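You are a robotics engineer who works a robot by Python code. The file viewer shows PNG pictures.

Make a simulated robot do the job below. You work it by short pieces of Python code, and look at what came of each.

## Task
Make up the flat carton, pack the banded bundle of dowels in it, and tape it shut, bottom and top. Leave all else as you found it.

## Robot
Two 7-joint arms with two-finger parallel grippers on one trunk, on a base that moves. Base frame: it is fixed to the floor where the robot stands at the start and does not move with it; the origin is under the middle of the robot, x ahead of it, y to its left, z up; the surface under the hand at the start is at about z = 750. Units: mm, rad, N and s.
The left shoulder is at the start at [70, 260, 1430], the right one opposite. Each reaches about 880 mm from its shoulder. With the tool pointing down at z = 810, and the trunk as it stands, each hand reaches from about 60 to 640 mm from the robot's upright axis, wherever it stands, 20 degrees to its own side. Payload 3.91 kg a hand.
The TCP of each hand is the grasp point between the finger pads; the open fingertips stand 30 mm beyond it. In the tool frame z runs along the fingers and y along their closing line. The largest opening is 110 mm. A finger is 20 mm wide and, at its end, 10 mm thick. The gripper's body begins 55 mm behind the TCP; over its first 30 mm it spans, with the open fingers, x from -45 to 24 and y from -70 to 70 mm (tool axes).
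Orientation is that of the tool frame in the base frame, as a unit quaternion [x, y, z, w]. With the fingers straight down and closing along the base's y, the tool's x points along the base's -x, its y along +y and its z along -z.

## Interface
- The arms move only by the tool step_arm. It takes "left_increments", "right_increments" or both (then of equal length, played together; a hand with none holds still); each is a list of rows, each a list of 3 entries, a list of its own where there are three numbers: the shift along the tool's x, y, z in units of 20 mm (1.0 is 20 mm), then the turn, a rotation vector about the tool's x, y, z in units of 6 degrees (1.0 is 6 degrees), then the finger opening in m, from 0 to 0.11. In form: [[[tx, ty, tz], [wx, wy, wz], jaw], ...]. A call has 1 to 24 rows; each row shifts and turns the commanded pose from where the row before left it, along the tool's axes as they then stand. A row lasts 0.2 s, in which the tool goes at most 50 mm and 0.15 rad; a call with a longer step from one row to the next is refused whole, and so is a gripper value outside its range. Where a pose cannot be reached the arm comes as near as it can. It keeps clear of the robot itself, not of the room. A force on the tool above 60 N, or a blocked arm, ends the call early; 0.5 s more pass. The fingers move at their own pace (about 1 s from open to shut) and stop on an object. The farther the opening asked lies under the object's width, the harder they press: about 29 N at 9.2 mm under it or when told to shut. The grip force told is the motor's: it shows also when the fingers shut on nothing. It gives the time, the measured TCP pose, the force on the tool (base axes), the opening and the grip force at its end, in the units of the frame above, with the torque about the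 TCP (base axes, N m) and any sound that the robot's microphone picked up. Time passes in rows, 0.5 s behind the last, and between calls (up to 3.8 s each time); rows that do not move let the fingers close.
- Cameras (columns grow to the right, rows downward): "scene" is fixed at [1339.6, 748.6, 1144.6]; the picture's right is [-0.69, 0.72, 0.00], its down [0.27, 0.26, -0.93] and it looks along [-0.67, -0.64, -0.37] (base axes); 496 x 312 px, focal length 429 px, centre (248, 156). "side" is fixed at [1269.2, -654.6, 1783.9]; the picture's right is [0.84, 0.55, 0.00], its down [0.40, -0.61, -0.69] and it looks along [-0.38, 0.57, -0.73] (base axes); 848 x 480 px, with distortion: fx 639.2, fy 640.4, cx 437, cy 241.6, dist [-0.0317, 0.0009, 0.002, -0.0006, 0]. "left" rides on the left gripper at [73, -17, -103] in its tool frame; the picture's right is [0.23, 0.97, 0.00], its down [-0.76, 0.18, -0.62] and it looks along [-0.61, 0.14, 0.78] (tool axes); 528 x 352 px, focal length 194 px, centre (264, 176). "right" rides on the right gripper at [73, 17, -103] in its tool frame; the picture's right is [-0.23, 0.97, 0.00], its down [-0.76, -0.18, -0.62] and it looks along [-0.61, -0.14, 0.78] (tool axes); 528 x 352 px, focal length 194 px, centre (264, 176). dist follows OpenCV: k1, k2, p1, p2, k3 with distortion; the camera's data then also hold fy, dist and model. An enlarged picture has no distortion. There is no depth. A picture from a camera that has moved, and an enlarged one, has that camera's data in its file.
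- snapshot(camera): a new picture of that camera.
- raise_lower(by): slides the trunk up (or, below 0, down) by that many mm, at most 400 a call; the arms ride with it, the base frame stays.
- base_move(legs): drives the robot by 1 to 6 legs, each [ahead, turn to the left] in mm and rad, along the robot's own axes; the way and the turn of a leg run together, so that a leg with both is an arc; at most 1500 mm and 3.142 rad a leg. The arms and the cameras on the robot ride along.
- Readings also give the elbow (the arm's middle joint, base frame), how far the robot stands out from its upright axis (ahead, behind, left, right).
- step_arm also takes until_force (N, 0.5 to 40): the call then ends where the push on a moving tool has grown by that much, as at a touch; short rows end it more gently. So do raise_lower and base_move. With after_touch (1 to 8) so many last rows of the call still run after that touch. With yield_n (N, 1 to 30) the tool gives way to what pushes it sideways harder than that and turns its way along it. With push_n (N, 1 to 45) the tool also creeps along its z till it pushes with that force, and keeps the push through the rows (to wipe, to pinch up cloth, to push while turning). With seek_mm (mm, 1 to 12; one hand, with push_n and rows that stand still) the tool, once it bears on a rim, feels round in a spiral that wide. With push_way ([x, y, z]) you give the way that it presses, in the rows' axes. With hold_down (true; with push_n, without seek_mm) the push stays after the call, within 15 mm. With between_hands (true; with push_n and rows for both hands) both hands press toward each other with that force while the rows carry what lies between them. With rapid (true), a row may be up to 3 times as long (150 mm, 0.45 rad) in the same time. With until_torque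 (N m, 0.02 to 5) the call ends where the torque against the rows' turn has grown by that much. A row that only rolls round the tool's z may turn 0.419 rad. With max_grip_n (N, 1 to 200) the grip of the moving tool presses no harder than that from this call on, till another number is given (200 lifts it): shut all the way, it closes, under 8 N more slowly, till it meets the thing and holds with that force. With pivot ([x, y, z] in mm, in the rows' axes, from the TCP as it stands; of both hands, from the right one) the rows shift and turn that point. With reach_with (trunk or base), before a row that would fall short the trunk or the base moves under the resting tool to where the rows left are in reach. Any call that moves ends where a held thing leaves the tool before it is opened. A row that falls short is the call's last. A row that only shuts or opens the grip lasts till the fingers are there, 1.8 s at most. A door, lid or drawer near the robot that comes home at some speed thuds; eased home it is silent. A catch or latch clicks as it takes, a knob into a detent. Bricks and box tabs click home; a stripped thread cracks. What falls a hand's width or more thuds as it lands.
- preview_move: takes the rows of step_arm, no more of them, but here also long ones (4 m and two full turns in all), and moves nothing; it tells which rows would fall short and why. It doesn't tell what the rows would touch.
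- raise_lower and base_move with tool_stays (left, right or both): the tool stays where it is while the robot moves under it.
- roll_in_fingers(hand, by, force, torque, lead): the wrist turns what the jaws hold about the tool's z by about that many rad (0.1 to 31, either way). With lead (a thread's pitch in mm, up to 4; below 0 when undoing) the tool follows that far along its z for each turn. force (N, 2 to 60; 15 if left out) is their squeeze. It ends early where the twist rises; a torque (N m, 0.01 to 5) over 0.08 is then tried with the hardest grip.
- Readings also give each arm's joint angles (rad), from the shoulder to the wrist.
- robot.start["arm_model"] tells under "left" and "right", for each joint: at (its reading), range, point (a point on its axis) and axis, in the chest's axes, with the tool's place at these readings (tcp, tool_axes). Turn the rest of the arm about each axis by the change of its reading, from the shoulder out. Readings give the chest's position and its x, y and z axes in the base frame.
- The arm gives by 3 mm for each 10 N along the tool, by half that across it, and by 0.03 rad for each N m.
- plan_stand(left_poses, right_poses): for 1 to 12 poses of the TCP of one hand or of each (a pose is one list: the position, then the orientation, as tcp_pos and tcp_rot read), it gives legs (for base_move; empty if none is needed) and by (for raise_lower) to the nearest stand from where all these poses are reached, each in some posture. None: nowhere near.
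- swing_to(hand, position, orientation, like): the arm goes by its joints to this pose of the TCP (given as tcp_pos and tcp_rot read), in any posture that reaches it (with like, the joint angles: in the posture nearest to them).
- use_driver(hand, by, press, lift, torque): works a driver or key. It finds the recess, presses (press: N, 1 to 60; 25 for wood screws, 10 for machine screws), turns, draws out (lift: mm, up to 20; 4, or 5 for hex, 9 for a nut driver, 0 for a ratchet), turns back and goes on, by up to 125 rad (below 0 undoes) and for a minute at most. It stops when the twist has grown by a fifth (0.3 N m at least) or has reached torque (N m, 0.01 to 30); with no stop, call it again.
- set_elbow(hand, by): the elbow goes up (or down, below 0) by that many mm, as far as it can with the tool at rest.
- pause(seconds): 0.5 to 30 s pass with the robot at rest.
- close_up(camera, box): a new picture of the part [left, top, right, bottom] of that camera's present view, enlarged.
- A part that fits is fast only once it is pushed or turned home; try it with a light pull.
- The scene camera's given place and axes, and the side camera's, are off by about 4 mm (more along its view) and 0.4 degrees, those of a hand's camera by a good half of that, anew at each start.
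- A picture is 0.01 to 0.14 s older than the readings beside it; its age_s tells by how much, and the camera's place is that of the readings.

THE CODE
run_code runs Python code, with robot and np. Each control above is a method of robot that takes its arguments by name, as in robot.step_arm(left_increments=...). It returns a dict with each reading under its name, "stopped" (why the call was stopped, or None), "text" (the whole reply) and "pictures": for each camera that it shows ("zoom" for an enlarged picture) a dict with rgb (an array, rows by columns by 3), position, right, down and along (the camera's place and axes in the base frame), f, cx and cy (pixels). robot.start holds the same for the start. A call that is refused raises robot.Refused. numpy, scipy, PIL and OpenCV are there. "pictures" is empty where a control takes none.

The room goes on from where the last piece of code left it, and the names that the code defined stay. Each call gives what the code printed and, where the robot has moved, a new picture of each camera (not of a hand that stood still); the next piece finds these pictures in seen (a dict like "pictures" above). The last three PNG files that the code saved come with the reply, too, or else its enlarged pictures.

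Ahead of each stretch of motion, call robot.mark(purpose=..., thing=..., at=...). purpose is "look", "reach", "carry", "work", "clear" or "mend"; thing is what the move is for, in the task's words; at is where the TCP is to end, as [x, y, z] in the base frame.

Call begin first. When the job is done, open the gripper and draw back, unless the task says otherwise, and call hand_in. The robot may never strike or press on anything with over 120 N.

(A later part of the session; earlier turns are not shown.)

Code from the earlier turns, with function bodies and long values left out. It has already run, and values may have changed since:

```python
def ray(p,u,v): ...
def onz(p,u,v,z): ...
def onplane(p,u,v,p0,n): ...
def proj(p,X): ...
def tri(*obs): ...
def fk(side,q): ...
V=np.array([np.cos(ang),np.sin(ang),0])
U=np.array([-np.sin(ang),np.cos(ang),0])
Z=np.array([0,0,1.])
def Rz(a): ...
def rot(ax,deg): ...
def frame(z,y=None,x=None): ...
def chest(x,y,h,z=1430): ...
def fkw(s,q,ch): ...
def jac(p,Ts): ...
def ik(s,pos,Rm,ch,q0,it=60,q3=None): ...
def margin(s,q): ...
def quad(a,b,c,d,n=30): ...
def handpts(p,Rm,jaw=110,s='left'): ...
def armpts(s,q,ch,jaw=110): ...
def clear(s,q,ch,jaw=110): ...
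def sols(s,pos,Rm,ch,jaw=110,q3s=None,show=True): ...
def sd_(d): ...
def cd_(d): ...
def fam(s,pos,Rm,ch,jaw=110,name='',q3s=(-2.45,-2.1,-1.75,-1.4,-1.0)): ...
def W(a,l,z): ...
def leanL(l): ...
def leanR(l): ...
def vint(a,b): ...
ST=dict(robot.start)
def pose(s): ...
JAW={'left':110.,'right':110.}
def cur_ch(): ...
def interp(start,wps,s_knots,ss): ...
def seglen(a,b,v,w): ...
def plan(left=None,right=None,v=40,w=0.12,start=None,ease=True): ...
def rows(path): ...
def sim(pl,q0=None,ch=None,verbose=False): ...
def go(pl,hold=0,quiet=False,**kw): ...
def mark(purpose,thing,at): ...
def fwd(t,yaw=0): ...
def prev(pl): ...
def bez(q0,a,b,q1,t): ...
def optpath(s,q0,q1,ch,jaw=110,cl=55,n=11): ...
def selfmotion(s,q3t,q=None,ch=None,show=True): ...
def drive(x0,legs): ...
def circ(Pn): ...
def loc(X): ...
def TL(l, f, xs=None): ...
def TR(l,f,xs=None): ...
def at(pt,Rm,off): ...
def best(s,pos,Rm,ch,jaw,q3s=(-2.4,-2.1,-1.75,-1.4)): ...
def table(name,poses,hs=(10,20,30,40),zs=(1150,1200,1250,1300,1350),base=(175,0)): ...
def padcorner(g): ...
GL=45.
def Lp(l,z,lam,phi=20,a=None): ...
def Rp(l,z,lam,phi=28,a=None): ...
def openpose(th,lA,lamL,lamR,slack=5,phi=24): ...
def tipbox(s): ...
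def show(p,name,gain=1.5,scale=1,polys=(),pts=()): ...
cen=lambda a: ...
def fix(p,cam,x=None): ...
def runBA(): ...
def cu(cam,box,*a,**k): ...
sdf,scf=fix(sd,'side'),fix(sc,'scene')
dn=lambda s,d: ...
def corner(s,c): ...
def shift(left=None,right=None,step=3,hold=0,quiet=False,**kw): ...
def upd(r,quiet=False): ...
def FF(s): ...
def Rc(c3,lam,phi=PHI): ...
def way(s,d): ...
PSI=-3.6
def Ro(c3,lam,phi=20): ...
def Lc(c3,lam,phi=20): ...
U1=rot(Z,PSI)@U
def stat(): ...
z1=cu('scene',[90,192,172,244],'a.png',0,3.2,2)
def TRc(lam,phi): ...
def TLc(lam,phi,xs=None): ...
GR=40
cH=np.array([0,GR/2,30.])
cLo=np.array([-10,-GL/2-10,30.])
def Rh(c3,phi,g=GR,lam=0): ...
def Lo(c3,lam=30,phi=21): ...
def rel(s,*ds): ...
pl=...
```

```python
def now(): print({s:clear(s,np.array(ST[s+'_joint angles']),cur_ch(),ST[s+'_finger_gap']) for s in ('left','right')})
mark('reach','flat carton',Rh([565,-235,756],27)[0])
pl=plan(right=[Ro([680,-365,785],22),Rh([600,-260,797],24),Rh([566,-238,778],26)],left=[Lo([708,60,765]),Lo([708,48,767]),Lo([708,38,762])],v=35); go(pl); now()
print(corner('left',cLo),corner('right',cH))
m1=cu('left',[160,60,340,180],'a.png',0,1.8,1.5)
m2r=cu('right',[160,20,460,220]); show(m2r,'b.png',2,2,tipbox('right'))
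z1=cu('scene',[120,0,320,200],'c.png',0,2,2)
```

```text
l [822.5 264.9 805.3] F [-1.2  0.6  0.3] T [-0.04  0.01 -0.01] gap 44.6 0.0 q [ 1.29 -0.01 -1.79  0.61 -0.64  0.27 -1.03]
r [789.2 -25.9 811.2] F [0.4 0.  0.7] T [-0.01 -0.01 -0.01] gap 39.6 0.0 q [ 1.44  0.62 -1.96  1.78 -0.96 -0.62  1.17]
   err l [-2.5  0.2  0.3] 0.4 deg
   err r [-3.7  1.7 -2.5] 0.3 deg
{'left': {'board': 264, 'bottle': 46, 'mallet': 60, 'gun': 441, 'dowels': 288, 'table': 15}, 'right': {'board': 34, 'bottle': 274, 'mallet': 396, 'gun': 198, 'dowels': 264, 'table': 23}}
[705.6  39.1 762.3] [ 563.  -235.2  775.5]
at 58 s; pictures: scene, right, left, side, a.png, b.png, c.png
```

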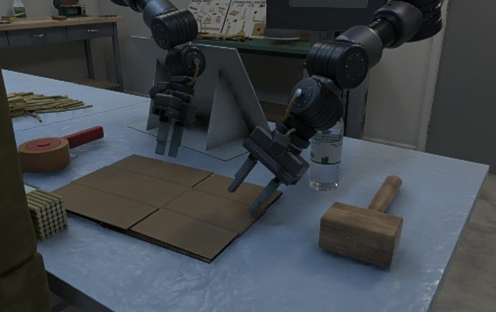

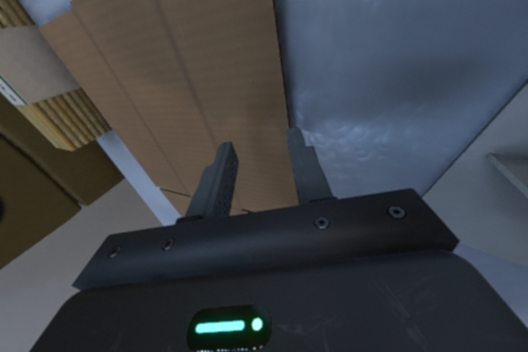

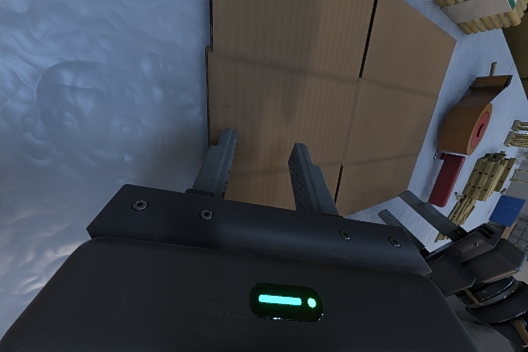

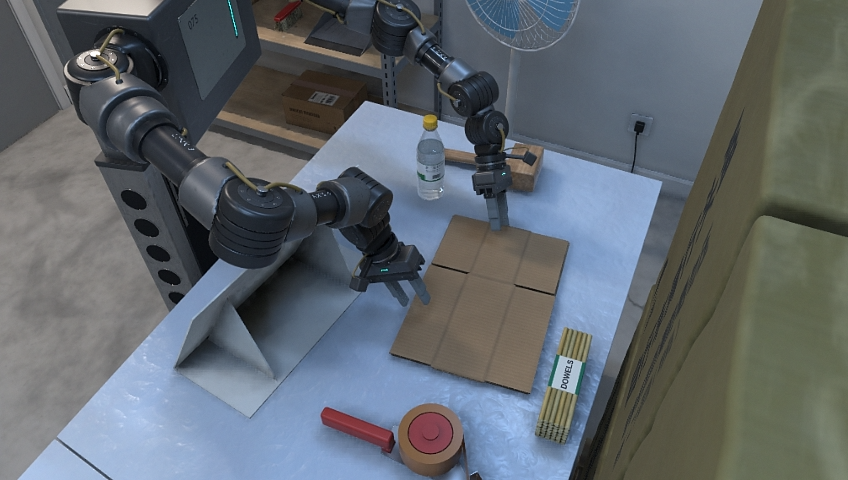

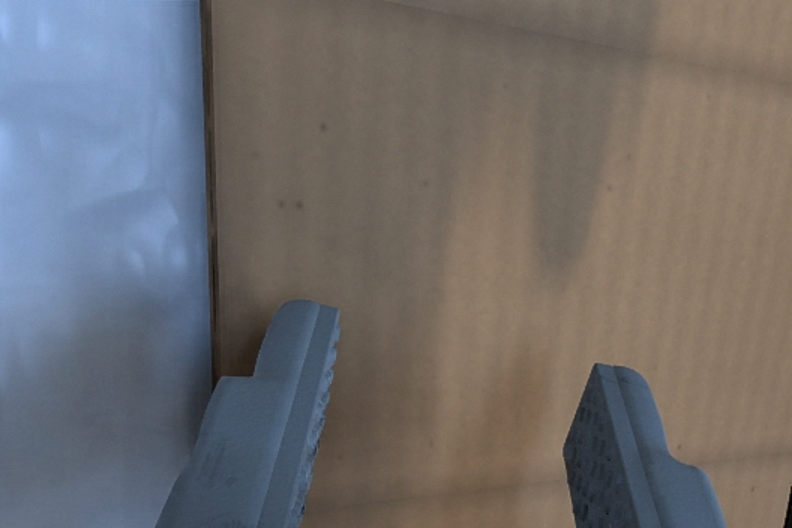

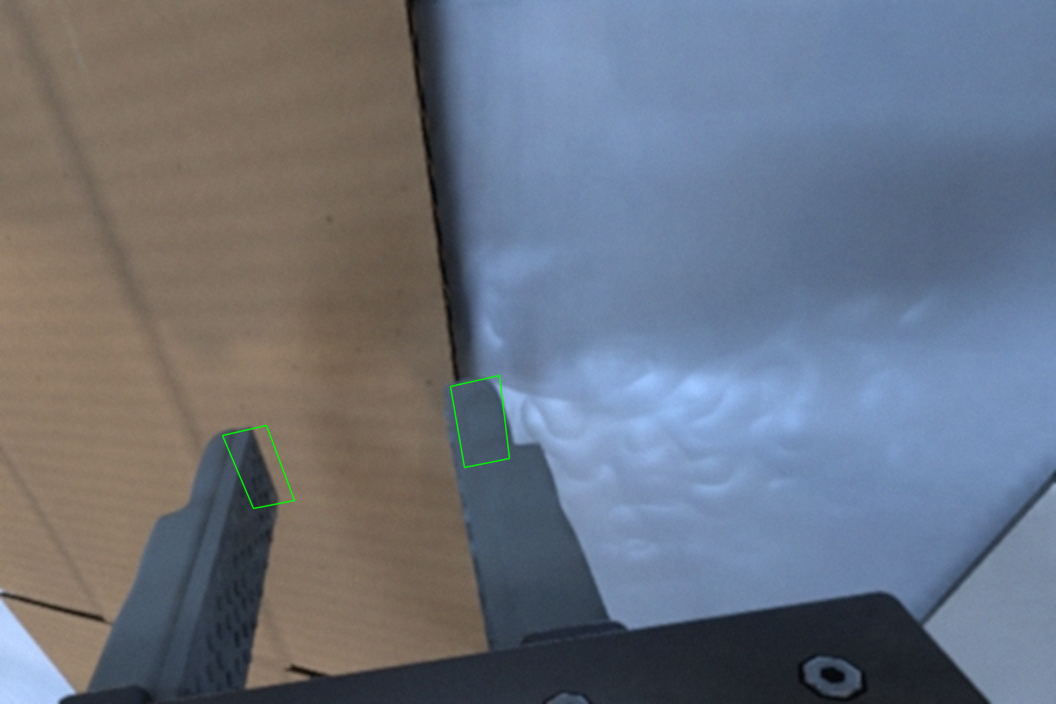

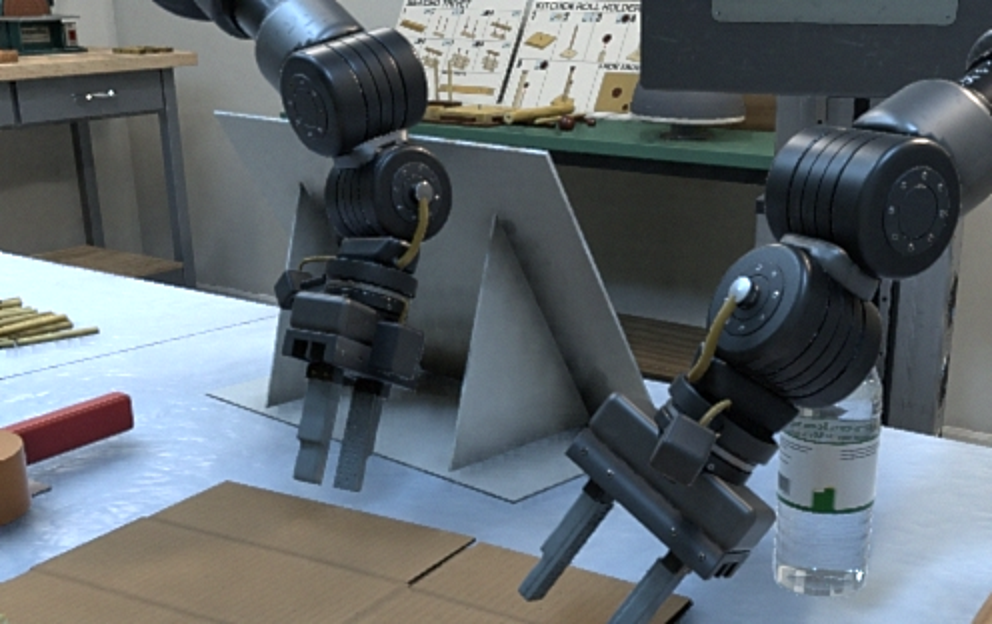

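```python
E=[loc(onz(m2r,u/2,v/2,762.5)) for u,v in [(405,0),(452,375)]]; print(E, loc(onz(m1,216/1.5,300/1.5,756.5)))
print(loc(onz(sdf,390,352,762)),loc(onz(sdf,431,265,762)))
mark('work','flat carton',Lo([706,39,757])[0])
shift(left=-Z*13,step=3,hold=1); print(corner('left',cLo),FF('left'))
ae=np.interp(-235,[E[0][1],E[1][1]],[E[0][0],E[1][0]]); print(ae)
mark('reach','flat carton',Rh([ae,-235,755],27)[0])
pl=plan(right=[Rh([ae-5,-235,760],27),Rh([ae-4,-235,751],27)],v=4); sim(pl); go(pl,until_force=3); print(corner('right',cH),FF('right')); now()
```

```text
[array([ 561.2, -308. ,  762.5]), array([ 567.8, -241.3,  762.5])] [724.   45.1 756.5]
[ 557.7 -347.9  762. ] [ 581.9 -115.9  762. ]
l [823.6 264.5 797.1] F [-2.3 -0.7 12.1] T [0.17 0.05 0.05] gap 43.2 0.0 q [ 1.28 -0.03 -1.81  0.56 -0.63  0.3  -1.04]
r [789.4 -26.9 812.3] F [-0.8 -0.8  0.6] T [ 0.01 -0.02  0.01] gap 39.6 0.0 q [ 1.44  0.62 -1.96  1.78 -0.96 -0.62  1.17]
   err l [ 1.1 -0.4  4.8] 0.4 deg
[706.8  38.5 754.2] [-2.4  0.1 12.1]
567.8
sim right 8 rows err 0 margin 0.51 {'board': 34, 'bottle': 272, 'mallet': 392, 'gun': 187, 'dowels': 265, 'table': -2} end [ 1.39  0.61 -1.98  1.73 -0.88 -0.66  1.11]
   arm-arm 222
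l [824.7 266.1 798. ] F [-0.1 -1.3  5.4] T [ 0.    0.   -0.02] gap 44.0 0.0 q [ 1.28 -0.03 -1.81  0.57 -0.63  0.29 -1.04]
r [791.9 -25.1 791.2] F [-2.3  0.6  1.5] T [ 0.    0.05 -0.02] gap 39.9 0.1 q [ 1.4   0.61 -1.99  1.74 -0.87 -0.65  1.12]
  | stopped in row 8 (right hand): the force on the tool changed by as much as was asked; the commanded pose now lies on the row's line, as far along as the tool got
STOPPED stopped in row 8 (right hand): the force on the tool changed by as much as was asked; the commanded pose now lies on the row's line, as far along as the tool got
[ 566.4 -235.1  755.4] [-2.   1.4  1.5]
{'left': {'board': 263, 'bottle': 39, 'mallet': 56, 'gun': 443, 'dowels': 289, 'table': 8}, 'right': {'board': 43, 'bottle': 273, 'mallet': 391, 'gun': 188, 'dowels': 262, 'table': 1}}
at 62 s; pictures: scene, right, left, side
```

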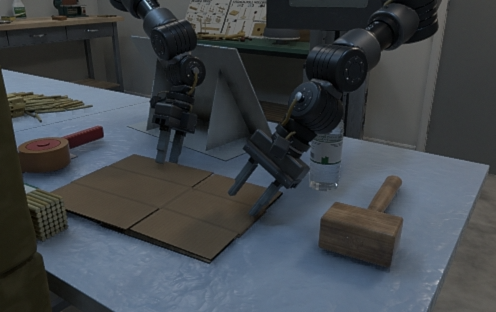

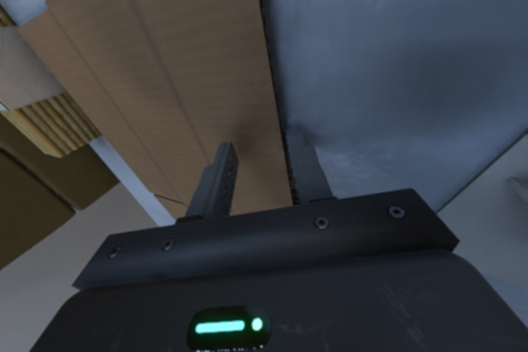

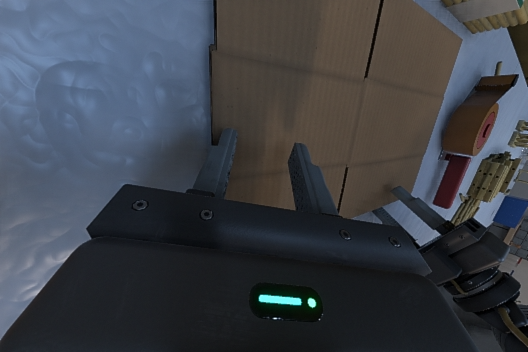

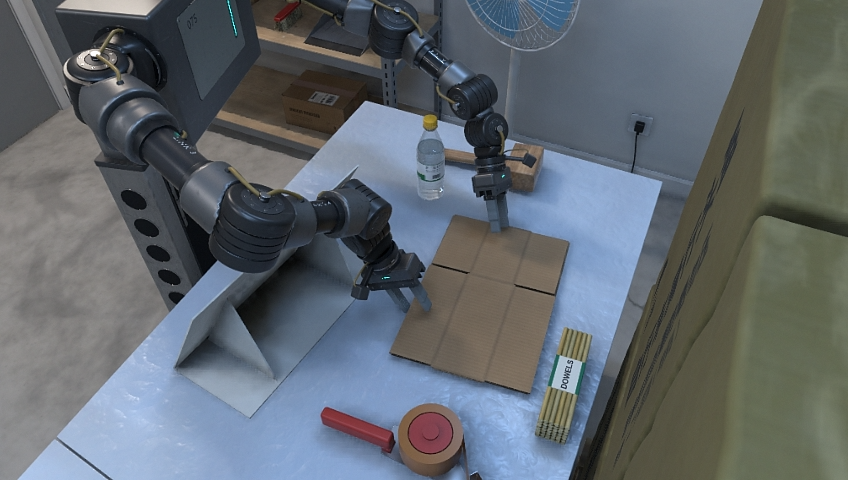

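```python
PSI=-5.5; U1=rot(Z,PSI)@U; V1=rot(Z,PSI)@V
mark('work','flat carton',Rh([577,-236,777],27)[0])
def stat(): print('   L',corner('left',cLo),FF('left'),' R',corner('right',cH),FF('right'))
go(plan(left=rel('left',-Z*6,-Z*6,-Z*6,-Z*6),right=rel('right',V1*2,V1*8.5,V1*9.5+Z*8,V1*13+Z*22),v=4,ease=False),hold=2); stat()
z1=cu('scene',[40,120,290,280],'a.png',0,2,2)
m2r=cu('right',[180,60,390,200],'b.png',0,2,1.5)
```

```text
l [826.3 264.9 796.8] F [-2.2 -0.1 13.3] T [0.19 0.04 0.02] gap 43.5 0.0 q [ 1.28 -0.05 -1.82  0.53 -0.62  0.31 -1.05]
r [804.5 -21.6 814.1] F [ 0.7  0.  -0.6] T [-0.01  0.03  0.01] gap 39.8 0.2 q [ 1.44  0.62 -1.96  1.73 -0.92 -0.61  1.12]
  | left_mean force: [-1.85, 0.63, 13.99] / right_mean force: [-0.57, -0.47, -0.91]
   err l [ 1.6 -1.2  4.8] 0.4 deg
   err r [0.  0.2 0.9] 0.3 deg
   L [709.8  38.1 754. ] [-2.1  0.7 13.3]  R [ 579.6 -236.2  778.3] [ 0.7 -0.2 -0.6]
at 65 s; pictures: scene, right, side, a.png, b.png
```

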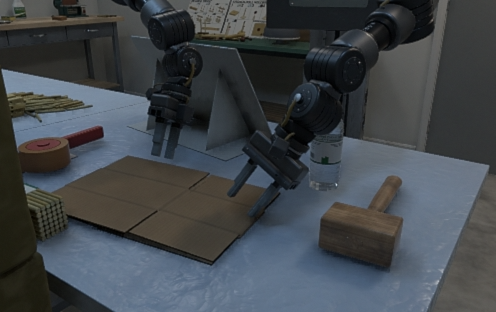

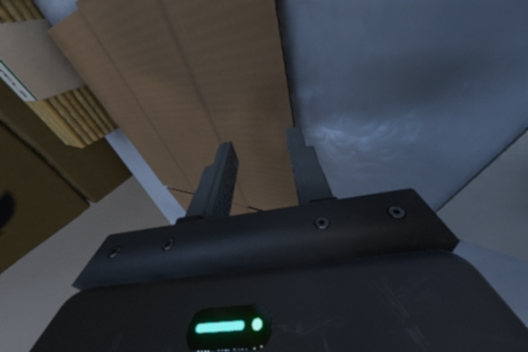

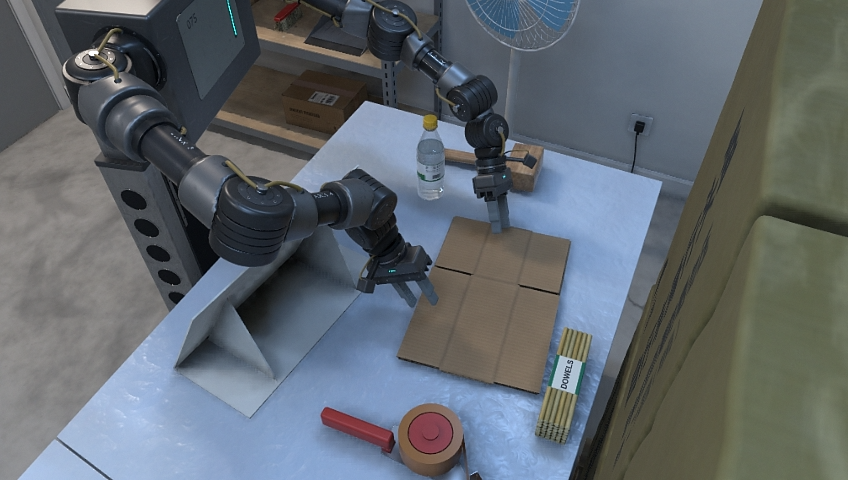

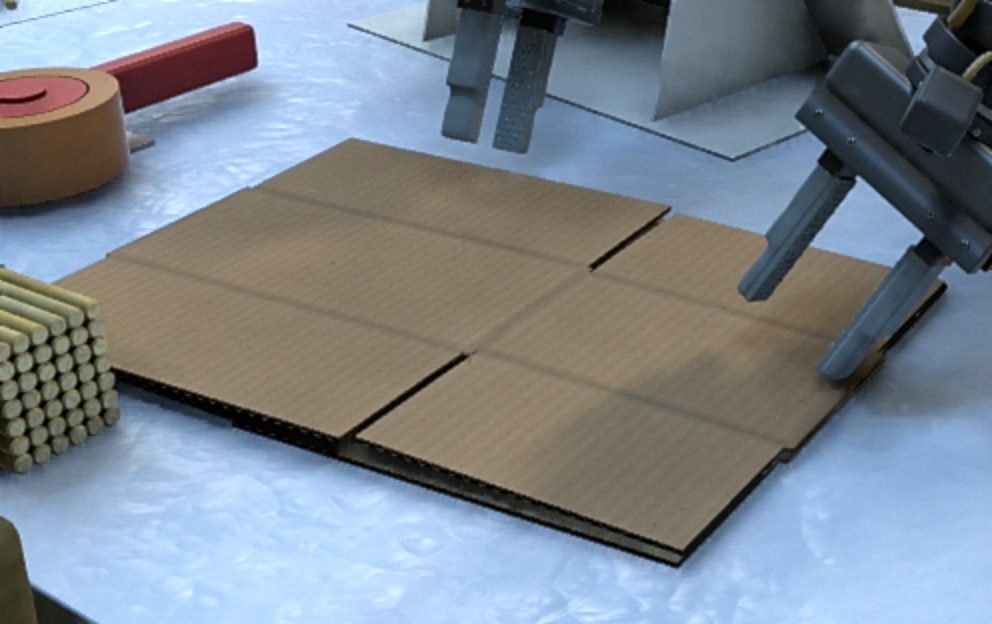

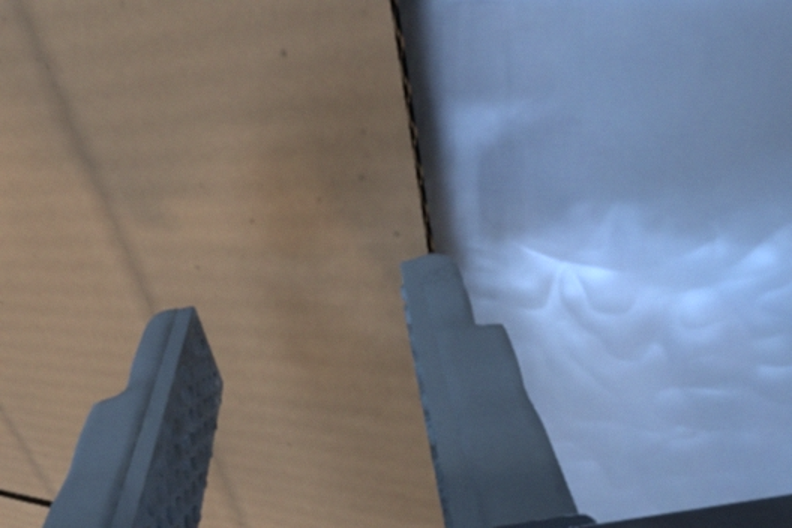

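```python
pa2=cu('side',[385,200,605,400],'c.png',0,1.4,1.5)
cF=np.array([10,0,30.])
def Lf(c3,lam=0,phi=0,g=GL): Rm=TLc(lam,phi); return (at(W(*c3),Rm,cF),Rm,g)
pl=plan(left=[Lo([700,38,775],26,18),Lf([600,-20,780],5,3),Lf([585,-28,756])]); sim(pl,verbose=True); prev(pl)
```

```text
[822. 262. 814.] [ 1.32 -0.06 -1.83  0.55 -0.7   0.31 -1.02] 0 {'board': 255, 'bottle': 56, 'mallet': 71, 'gun': 439, 'dowels': 288, 'table': 24}
    [809. 251. 817.] [ 1.36 -0.1  -1.85  0.57 -0.81  0.28 -0.98] 0 {'board': 236, 'bottle': 59, 'mallet': 85, 'gun': 434, 'dowels': 295, 'table': 28}
    [785. 233. 816.] [ 1.37 -0.11 -1.84  0.67 -0.93  0.17 -0.9 ] 0 {'board': 209, 'bottle': 51, 'mallet': 106, 'gun': 427, 'dowels': 308, 'table': 28}
    [759. 212. 814.] [ 1.39 -0.14 -1.83  0.74 -1.04  0.1  -0.81] 0 {'board': 173, 'bottle': 52, 'mallet': 132, 'gun': 420, 'dowels': 324, 'table': 28}
    [738. 192. 811.] [ 1.39 -0.22 -1.86  0.71 -1.14  0.09 -0.74] 0 {'board': 140, 'bottle': 51, 'mallet': 158, 'gun': 404, 'dowels': 330, 'table': 27}
    [728. 179. 799.] [ 1.36 -0.34 -1.94  0.53 -1.2   0.17 -0.77] 0 {'board': 115, 'bottle': 57, 'mallet': 173, 'gun': 389, 'dowels': 319, 'table': 17}
    [724. 172. 786.] [ 1.43 -0.39 -2.31  0.65 -1.    0.43 -0.49] 3 {'board': 82, 'bottle': 59, 'mallet': 177, 'gun': 383, 'dowels': 314, 'table': 6}
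sim left 7 rows err 3 margin 0.01 {'board': 82, 'bottle': 51, 'mallet': 71, 'gun': 383, 'dowels': 288, 'table': 6} end [ 1.43 -0.39 -2.31  0.65 -1.    0.43 -0.49]
   arm-arm 94
preview: every row is in reach
at 65 s; pictures: scene, side, c.png
```

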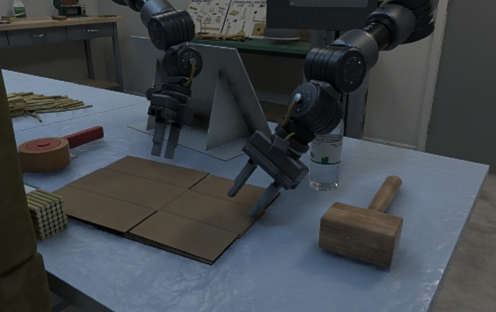

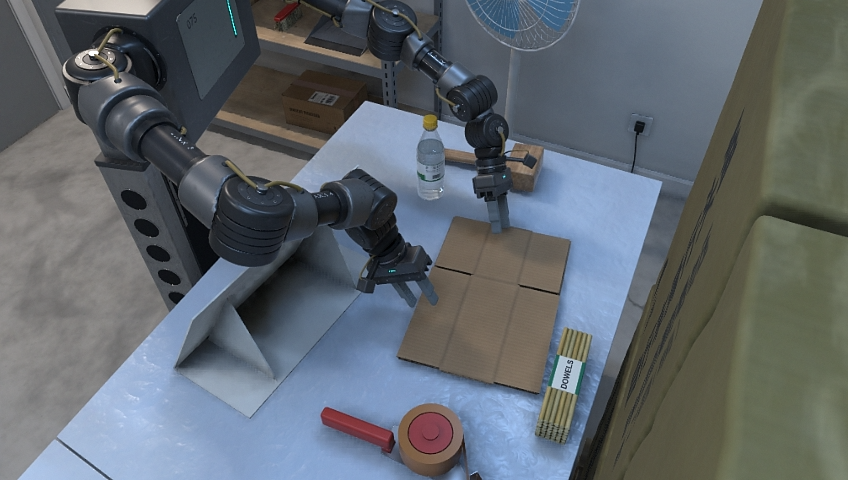

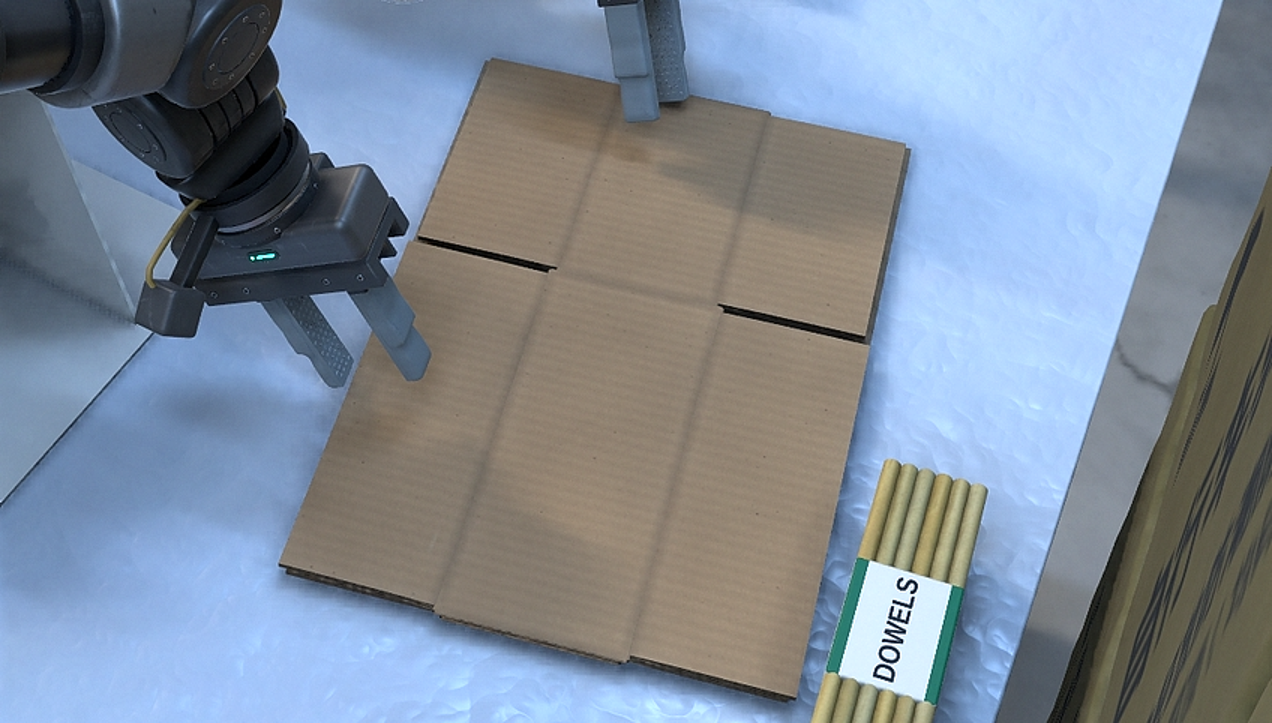

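```python
K={}
for n,uv,z in [('NL',(492,58),757),('NLb',(487,62),753),('slotL',(419,236),762.5),('slotR',(410,240),762.5),('NR',(279,564),762.5),('FL',(906,143),757),('FR',(795,694),762.5)]: K[n]=loc(onz(pa2,uv[0]/1.5,uv[1]/1.5,z)); print(n,K[n])
d=K['slotR']-K['NR']; d2=K['NL']-K['slotL']; print(np.degrees(np.arctan2(-d[0],d[1])),np.degrees(np.arctan2(-d2[0],d2[1])))
PSI=-3.8; U1=rot(Z,PSI)@U; V1=rot(Z,PSI)@V
c,C=cur_ch()
for dh in (-4,-7):
    ch=(c,Rz(np.radians(dh))@C)
    pl=plan(left=[Lo([700,38,775],26,18),Lf([600,-20,780],5,3),Lf([590,-25,756])],right=[Rh([575,-236,778],27),Rh([571,-236,768],30),Rh([571,-236,757],32)]); sim(pl,ch=ch)
```

```text
NL [600.2  48.2 757. ]
NLb [597.1  47.9 753. ]
slotL [ 590.9 -115.1  762.5]
slotR [ 586.4 -119.4  762.5]
NR [ 572.4 -354.8  762.5]
FL [865.3  32.8 757. ]
FR [ 845.1 -369.7  762.5]
-3.4035563868022245 -3.2594965981820603
sim left 7 rows err 0 margin 0.14 {'board': 114, 'bottle': 50, 'mallet': 71, 'gun': 381, 'dowels': 288, 'table': 6} end [ 1.34 -0.26 -1.88  0.58 -1.25  0.08 -0.72]
sim right 7 rows err 0 margin 0.54 {'board': 28, 'bottle': 273, 'mallet': 392, 'gun': 186, 'dowels': 253, 'table': 3} end [ 1.38  0.53 -1.99  1.7  -0.82 -0.73  1.07]
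   arm-arm 99
sim left 7 rows err 0 margin 0.21 {'board': 119, 'bottle': 50, 'mallet': 71, 'gun': 381, 'dowels': 288, 'table': 6} end [ 1.35 -0.14 -1.83  0.75 -1.26  0.01 -0.64]
sim right 7 rows err 0 margin 0.55 {'board': 26, 'bottle': 273, 'mallet': 392, 'gun': 186, 'dowels': 253, 'table': 3} end [ 1.38  0.46 -1.98  1.65 -0.81 -0.7   1.04]
   arm-arm 99
at 65 s; pictures: none, as the robot has not moved
```

```python
PSI=-3.35; U1=rot(Z,PSI)@U; V1=rot(Z,PSI)@V
mark('mend','flat carton',Lf([593,-25,756])[0])
shift(left=Z*30-V*10,step=15,quiet=True)
upd(robot.base_move(legs=[[0,float(np.radians(-5))]],tool_stays='right')); print(ST['chest position'],ST['robot x, y, heading'])
pl=plan(left=[Lf([610,-27,782],5,4),Lf([589,-25,762])],right=[Rh([573,-236,774],30),Rh([573,-236,762],32)],v=30); sim(pl); go(pl); now()
print(corner('left',[10,-27,30]),corner('left',[10,27,30]),corner('left',[-10,0,30]),corner('right',cH))
m1=cu('left',[180,70,360,190]); show(m1,'a.png',1.8,2,tipbox('left'))
```

```text
l [836.9 205.  821.1] F [ 0.4  0.3 -0.2] T [ 0.04 -0.03  0.  ] gap 44.5 0.2 q [ 1.31  0.05 -1.75  0.76 -0.67  0.19 -1.01]
r [805.2 -20.5 811.7] F [-0.2  0.1  0. ] T [ 0.   -0.03 -0.05] gap 39.8 0.1 q [ 1.44  0.49 -1.96  1.64 -0.91 -0.57  1.08]
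[169.2, -2.9, 1213.5] [167.5, 2.4, 0.31]
sim left 7 rows err 0 margin 0.20 {'board': 117, 'bottle': 59, 'mallet': 123, 'gun': 382, 'dowels': 258, 'table': 12} end [ 1.36 -0.2  -1.86  0.71 -1.26  0.05 -0.64]
sim right 7 rows err 0 margin 0.56 {'board': 30, 'bottle': 273, 'mallet': 390, 'gun': 188, 'dowels': 249, 'table': 8} end [ 1.4   0.51 -1.99  1.7  -0.82 -0.71  1.06]
   arm-arm 98
l [727.4 174.8 794.1] F [-1.1  0.   0.1] T [ 0.    0.   -0.01] gap 44.5 0.0 q [ 1.36 -0.2  -1.86  0.71 -1.26  0.05 -0.64]
r [795.5 -23.2 799.9] F [ 0.  -0.3 -0.3] T [-0.01  0.01  0.  ] gap 39.8 0.0 q [ 1.4   0.52 -1.98  1.7  -0.83 -0.71  1.06]
   err l [ 0.3 -1.3  2.1] 0.1 deg
   err r [0.3 1.2 1.9] 0.4 deg
{'left': {'board': 116, 'bottle': 62, 'mallet': 178, 'gun': 381, 'dowels': 313, 'table': 12}, 'right': {'board': 30, 'bottle': 274, 'mallet': 394, 'gun': 188, 'dowels': 259, 'table': 9}}
[590.4   0.6 764. ] [587.2 -53.3 764.2] [568.8 -25.1 764.1] [ 573.4 -234.9  763.9]
at 70 s; pictures: scene, right, left, side, a.png
```

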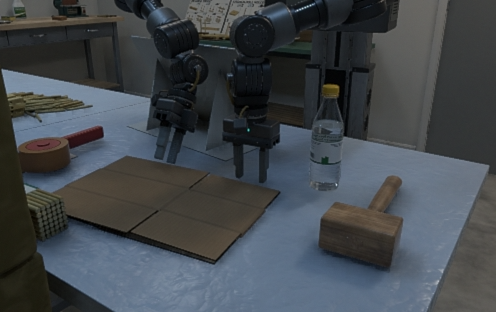

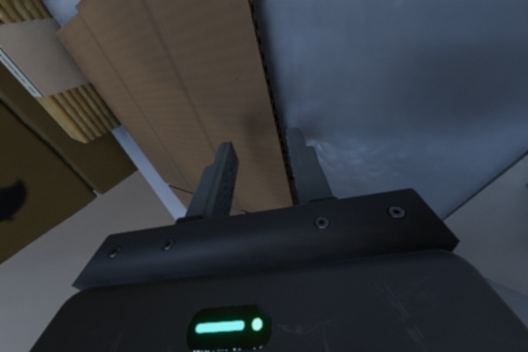

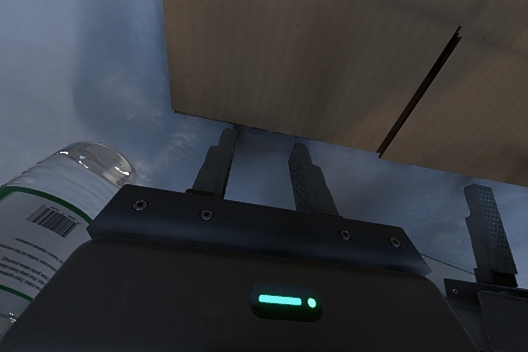

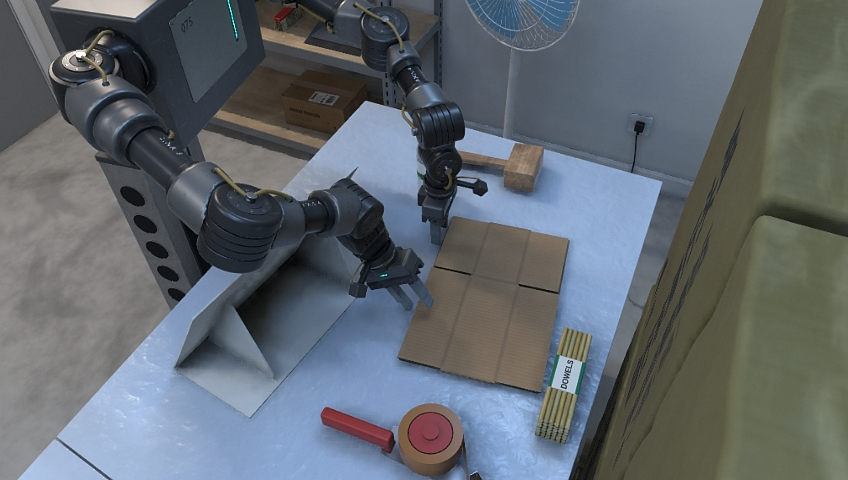

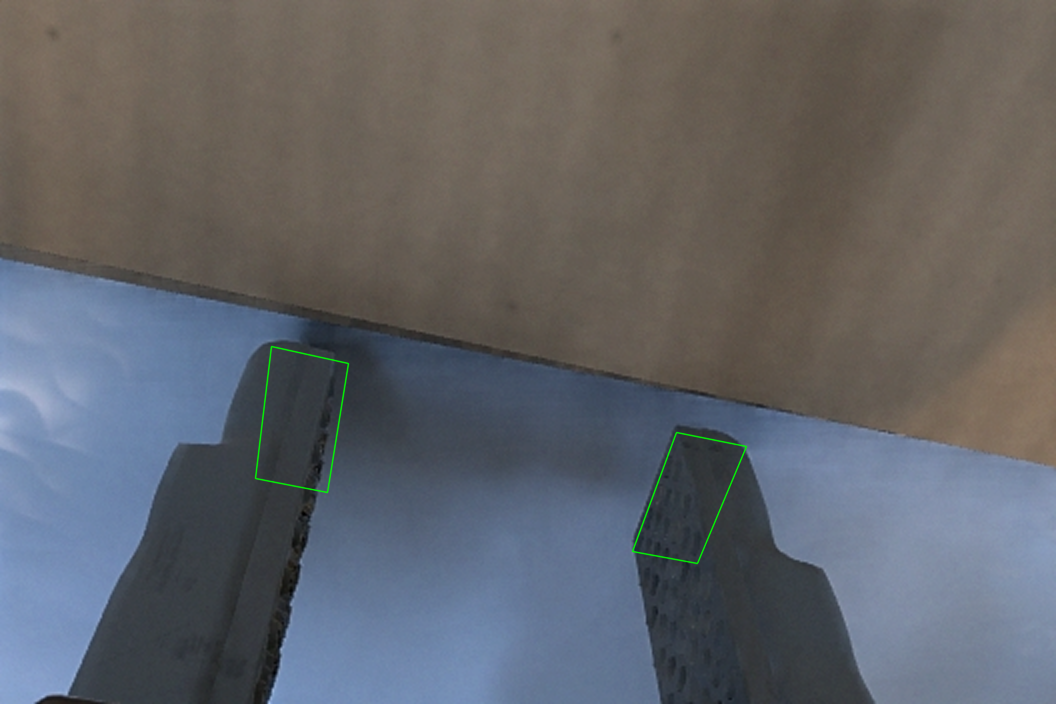

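```python
print([loc(onz(m1,u/2,v/2,z)) for u,v,z in [(300,305,758.5),(700,393,760.3)]])
mark('work','flat carton',Lf([596.5,-25,753])[0])
go(plan(left=[Lf([592,-25,756]),Lf([597.3,-25.4,755.5])],right=[Rh([573,-235,759],32),Rh([573.5,-235,756.3],32)],v=4))
print(corner('left',cF),FF('left'),corner('right',cH))
shift(left=-Z*12,step=3,hold=1)
def stat(): print('   L',corner('left',cF),FF('left'),' R',corner('right',cH),FF('right'))
stat()
m1=cu('left',[180,70,360,190],'a.png',0,2.2,1.5)
m2r=cu('right',[210,70,390,190],'b.png',0,2.2,1.5)
z1=cu('side',[390,205,530,285],'c.png',0,1.6,1)
```

```text
[array([594.4,   3.1, 758.5]), array([591.7, -51.2, 760.3])]
l [736.8 180.7 785.3] F [0.2 0.  0. ] T [ 0.   -0.02  0.02] gap 44.5 0.1 q [ 1.35 -0.25 -1.91  0.56 -1.23  0.12 -0.72]
r [795.  -25.1 792.8] F [ 0.5  0.5 -0.4] T [-0.01  0.02 -0.01] gap 39.8 0.1 q [ 1.39  0.52 -1.99  1.69 -0.8  -0.72  1.04]
   err l [ 1.7  2.2 -0.2] 0.1 deg
   err r [-0.3 -1.8  0.5] 0.3 deg
[599.7 -24.  755.3] [ 0.2 -0.1  0. ] [ 572.5 -236.4  756.8]
l [736.7 180.2 783. ] F [-6.   2.1 25. ] T [ 0.01 -0.03  0.04] gap 44.5 0.1 q [ 1.34 -0.27 -1.93  0.52 -1.23  0.14 -0.74]
r [792.5 -26.4 794.5] F [0.6 0.2 0.1] T [-0.01  0.02  0.  ] gap 39.8 0.1 q [ 1.38  0.52 -1.99  1.69 -0.8  -0.72  1.03]
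   err l [-0.1 -0.5  9.7] 0.4 deg
   L [599.6 -24.4 753.1] [-4.9  4.  25. ]  R [ 570.  -236.8  758.5] [ 0.6 -0.   0.1]
at 73 s; pictures: scene, right, left, side, a.png, b.png, c.png
```

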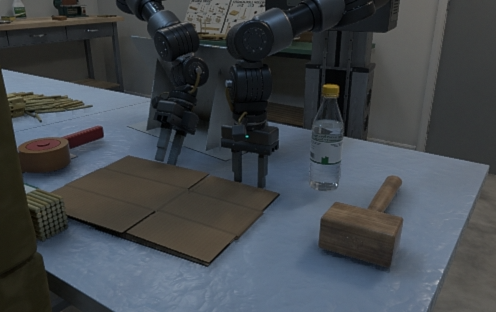

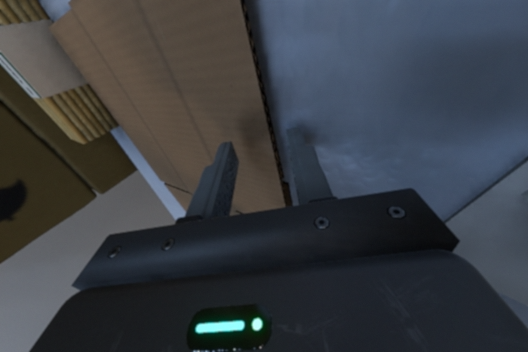

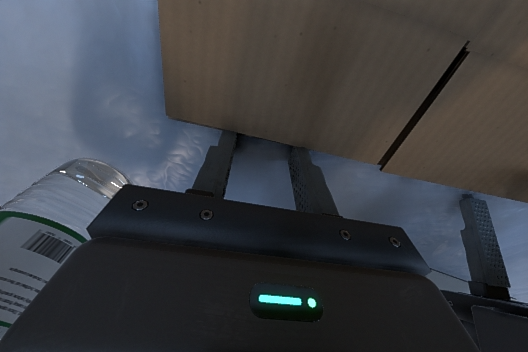

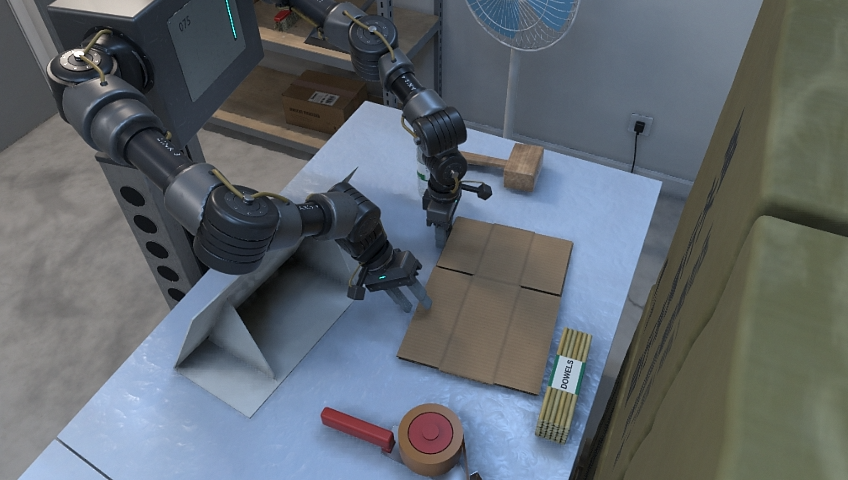

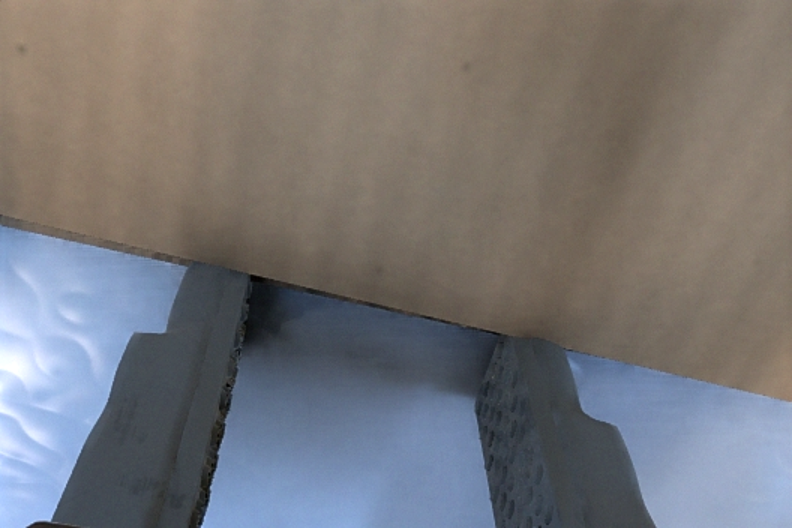

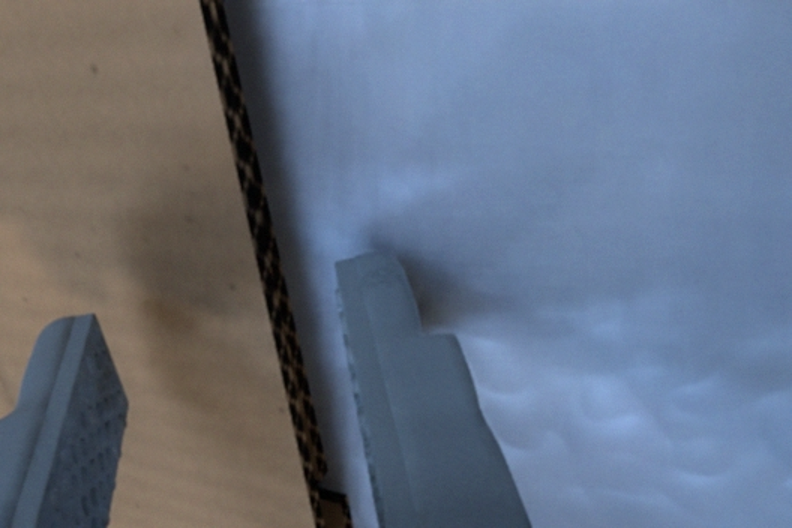

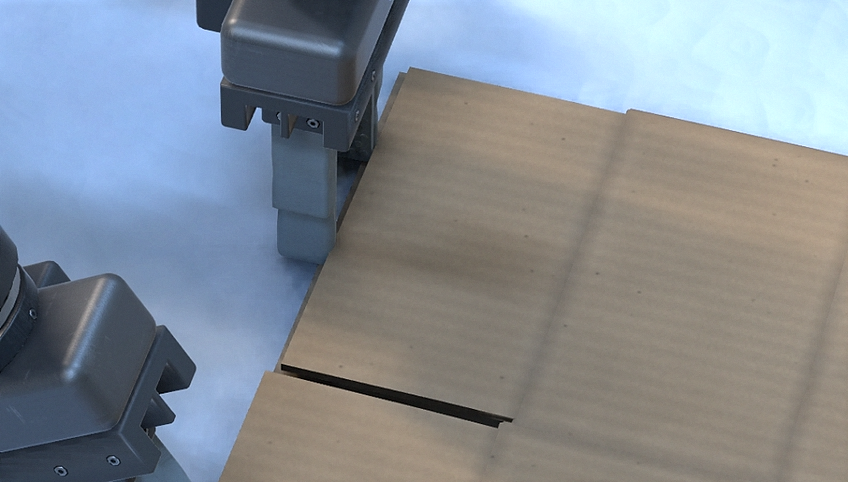

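```python
print([loc(onz(m2r,u/1.5,v/1.5,762.5)) for u,v in [(200,0),(275,350)]])
PSI=-4.4; U1=rot(Z,PSI)@U; V1=rot(Z,PSI)@V
mark('work','flat carton',Rh([584,-236,775],32)[0])
go(plan(right=rel('right',V1*5-Z*3.4,V1*18-Z*3.6),v=4,ease=False),hold=2); stat()
m2r=cu('right',[210,70,390,190],'a.png',0,2.2,1.5)
if FF('right')[0]<-2.5:
    shift(right=Z*14+V1*1.5,step=4,hold=3); stat()
    m2r=cu('right',[180,70,420,230],'b.png',0,2.2,1.5)
    z1=cu('scene',[40,120,290,280],'c.png',0,2,2)
```

```text
[array([ 578.6, -288. ,  762.5]), array([ 583.4, -230.2,  762.5])]
l [736.7 180.2 783. ] F [-3.7  1.8 22.3] T [ 0.03 -0.08  0.01] gap 44.5 0.0 q [ 1.34 -0.27 -1.93  0.51 -1.22  0.14 -0.74]
r [806.  -21.3 791.3] F [-9.  -2.8  7.8] T [-0.17  0.41 -0.03] gap 40.2 1.9 q [ 1.38  0.5  -1.98  1.62 -0.78 -0.67  0.99]
  | left_mean force: [-3.55, 1.79, 22.05] / right_mean force: [-8.71, -3.09, 7.03]
   err r [-3.8  0.2  0.4] 0.8 deg
   L [599.7 -24.4 753.1] [-2.9  3.  22.3]  R [ 583.9 -236.7  755.3] [-9.4  0.5  7.8]
l [738.3 179.6 782.5] F [-2.4  1.5 23.8] T [ 0.02 -0.11  0.36] gap 44.5 0.0 q [ 1.34 -0.27 -1.92  0.52 -1.23  0.13 -0.73]
r [810.8 -20.6 804.1] F [-3.7  0.3 -1.7] T [ 0.01  0.12 -0.03] gap 40.2 1.4 q [ 1.4   0.51 -1.96  1.64 -0.81 -0.67  1.  ]
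  | left_mean force: [-3.05, 1.5, 23.55] / right_mean force: [-3.64, 0.44, -1.09]
   err r [ 3.4  0.3 -1.2] 0.5 deg
   L [601.1 -25.4 752.6] [-1.7  2.2 23.8]  R [ 588.9 -237.6  768.1] [-3.4  1.6 -1.7]
at 76 s; pictures: scene, right, side, a.png, b.png, c.png
```

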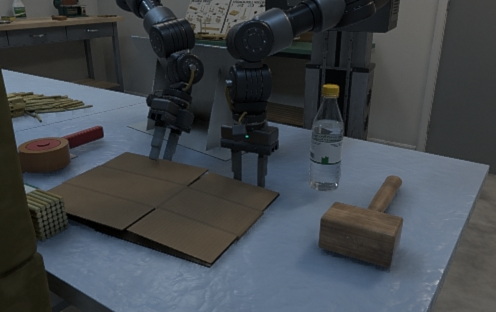

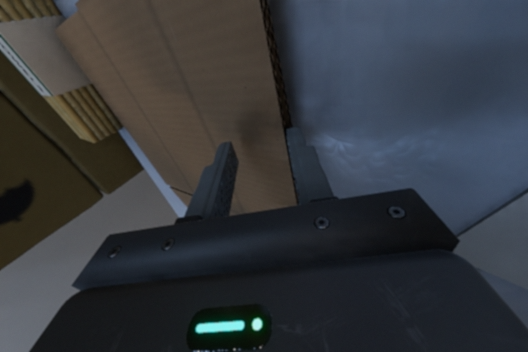

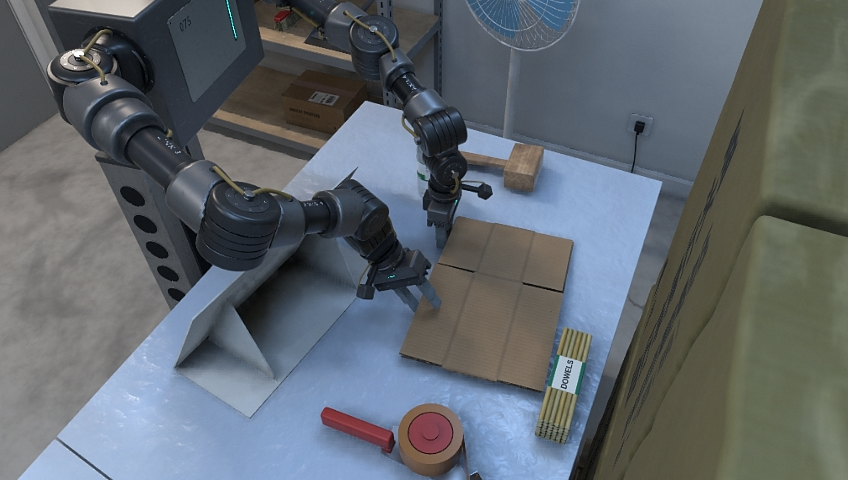

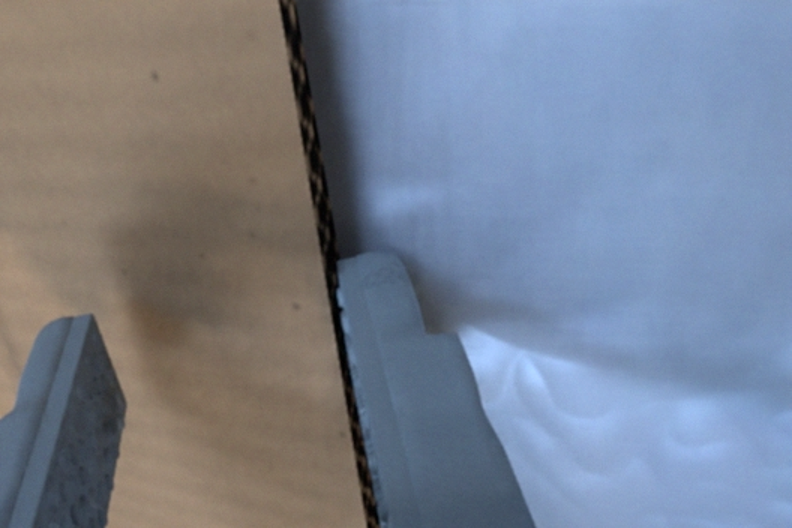

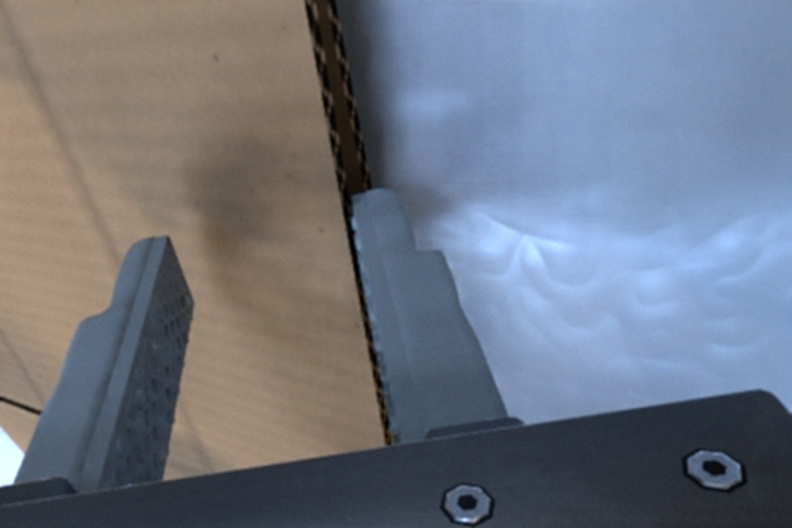

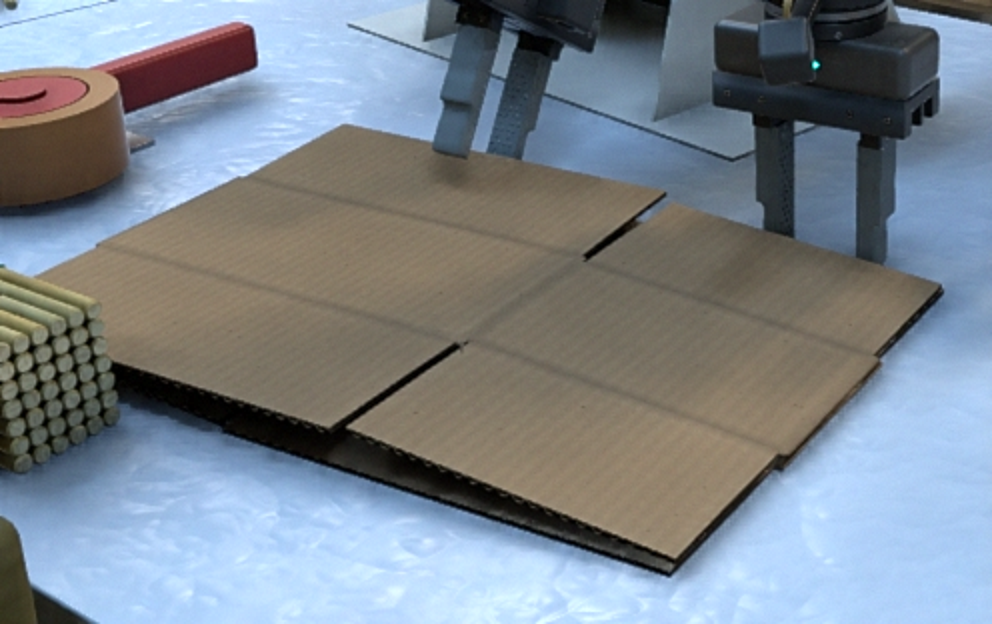

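```python
shift(right=Z*24+U1*3.5+V1*1.5,step=4,hold=2,push_n=3.5,push_way=way('right',V1)); stat()
m2r=cu('right',[180,70,420,230],'b.png',0,2.2,1.5)
z1=cu('scene',[40,120,290,280],'c.png',0,2,2)
```

```text
l [738.4 179.6 782.5] F [-1.8  3.  24.1] T [ 0.04 -0.15  0.35] gap 44.5 0.1 q [ 1.34 -0.27 -1.92  0.52 -1.23  0.13 -0.72]
r [810.1 -17.4 828.1] F [-2.8 -1.1 -2. ] T [0.02 0.08 0.02] gap 40.2 1.7 q [ 1.44  0.52 -1.93  1.68 -0.89 -0.66  1.06]
  | left_mean force: [-3.18, 1.38, 23.45] / right_mean force: [-2.58, -0.58, -1.28]
   err r [-1.2 -0.6  0. ] 0.2 deg
   L [601.2 -25.5 752.6] [-0.7  3.4 24.1]  R [ 589.3 -234.4  792.1] [-3.  -0.1 -2. ]
at 78 s; pictures: scene, right, side, b.png, c.png
```

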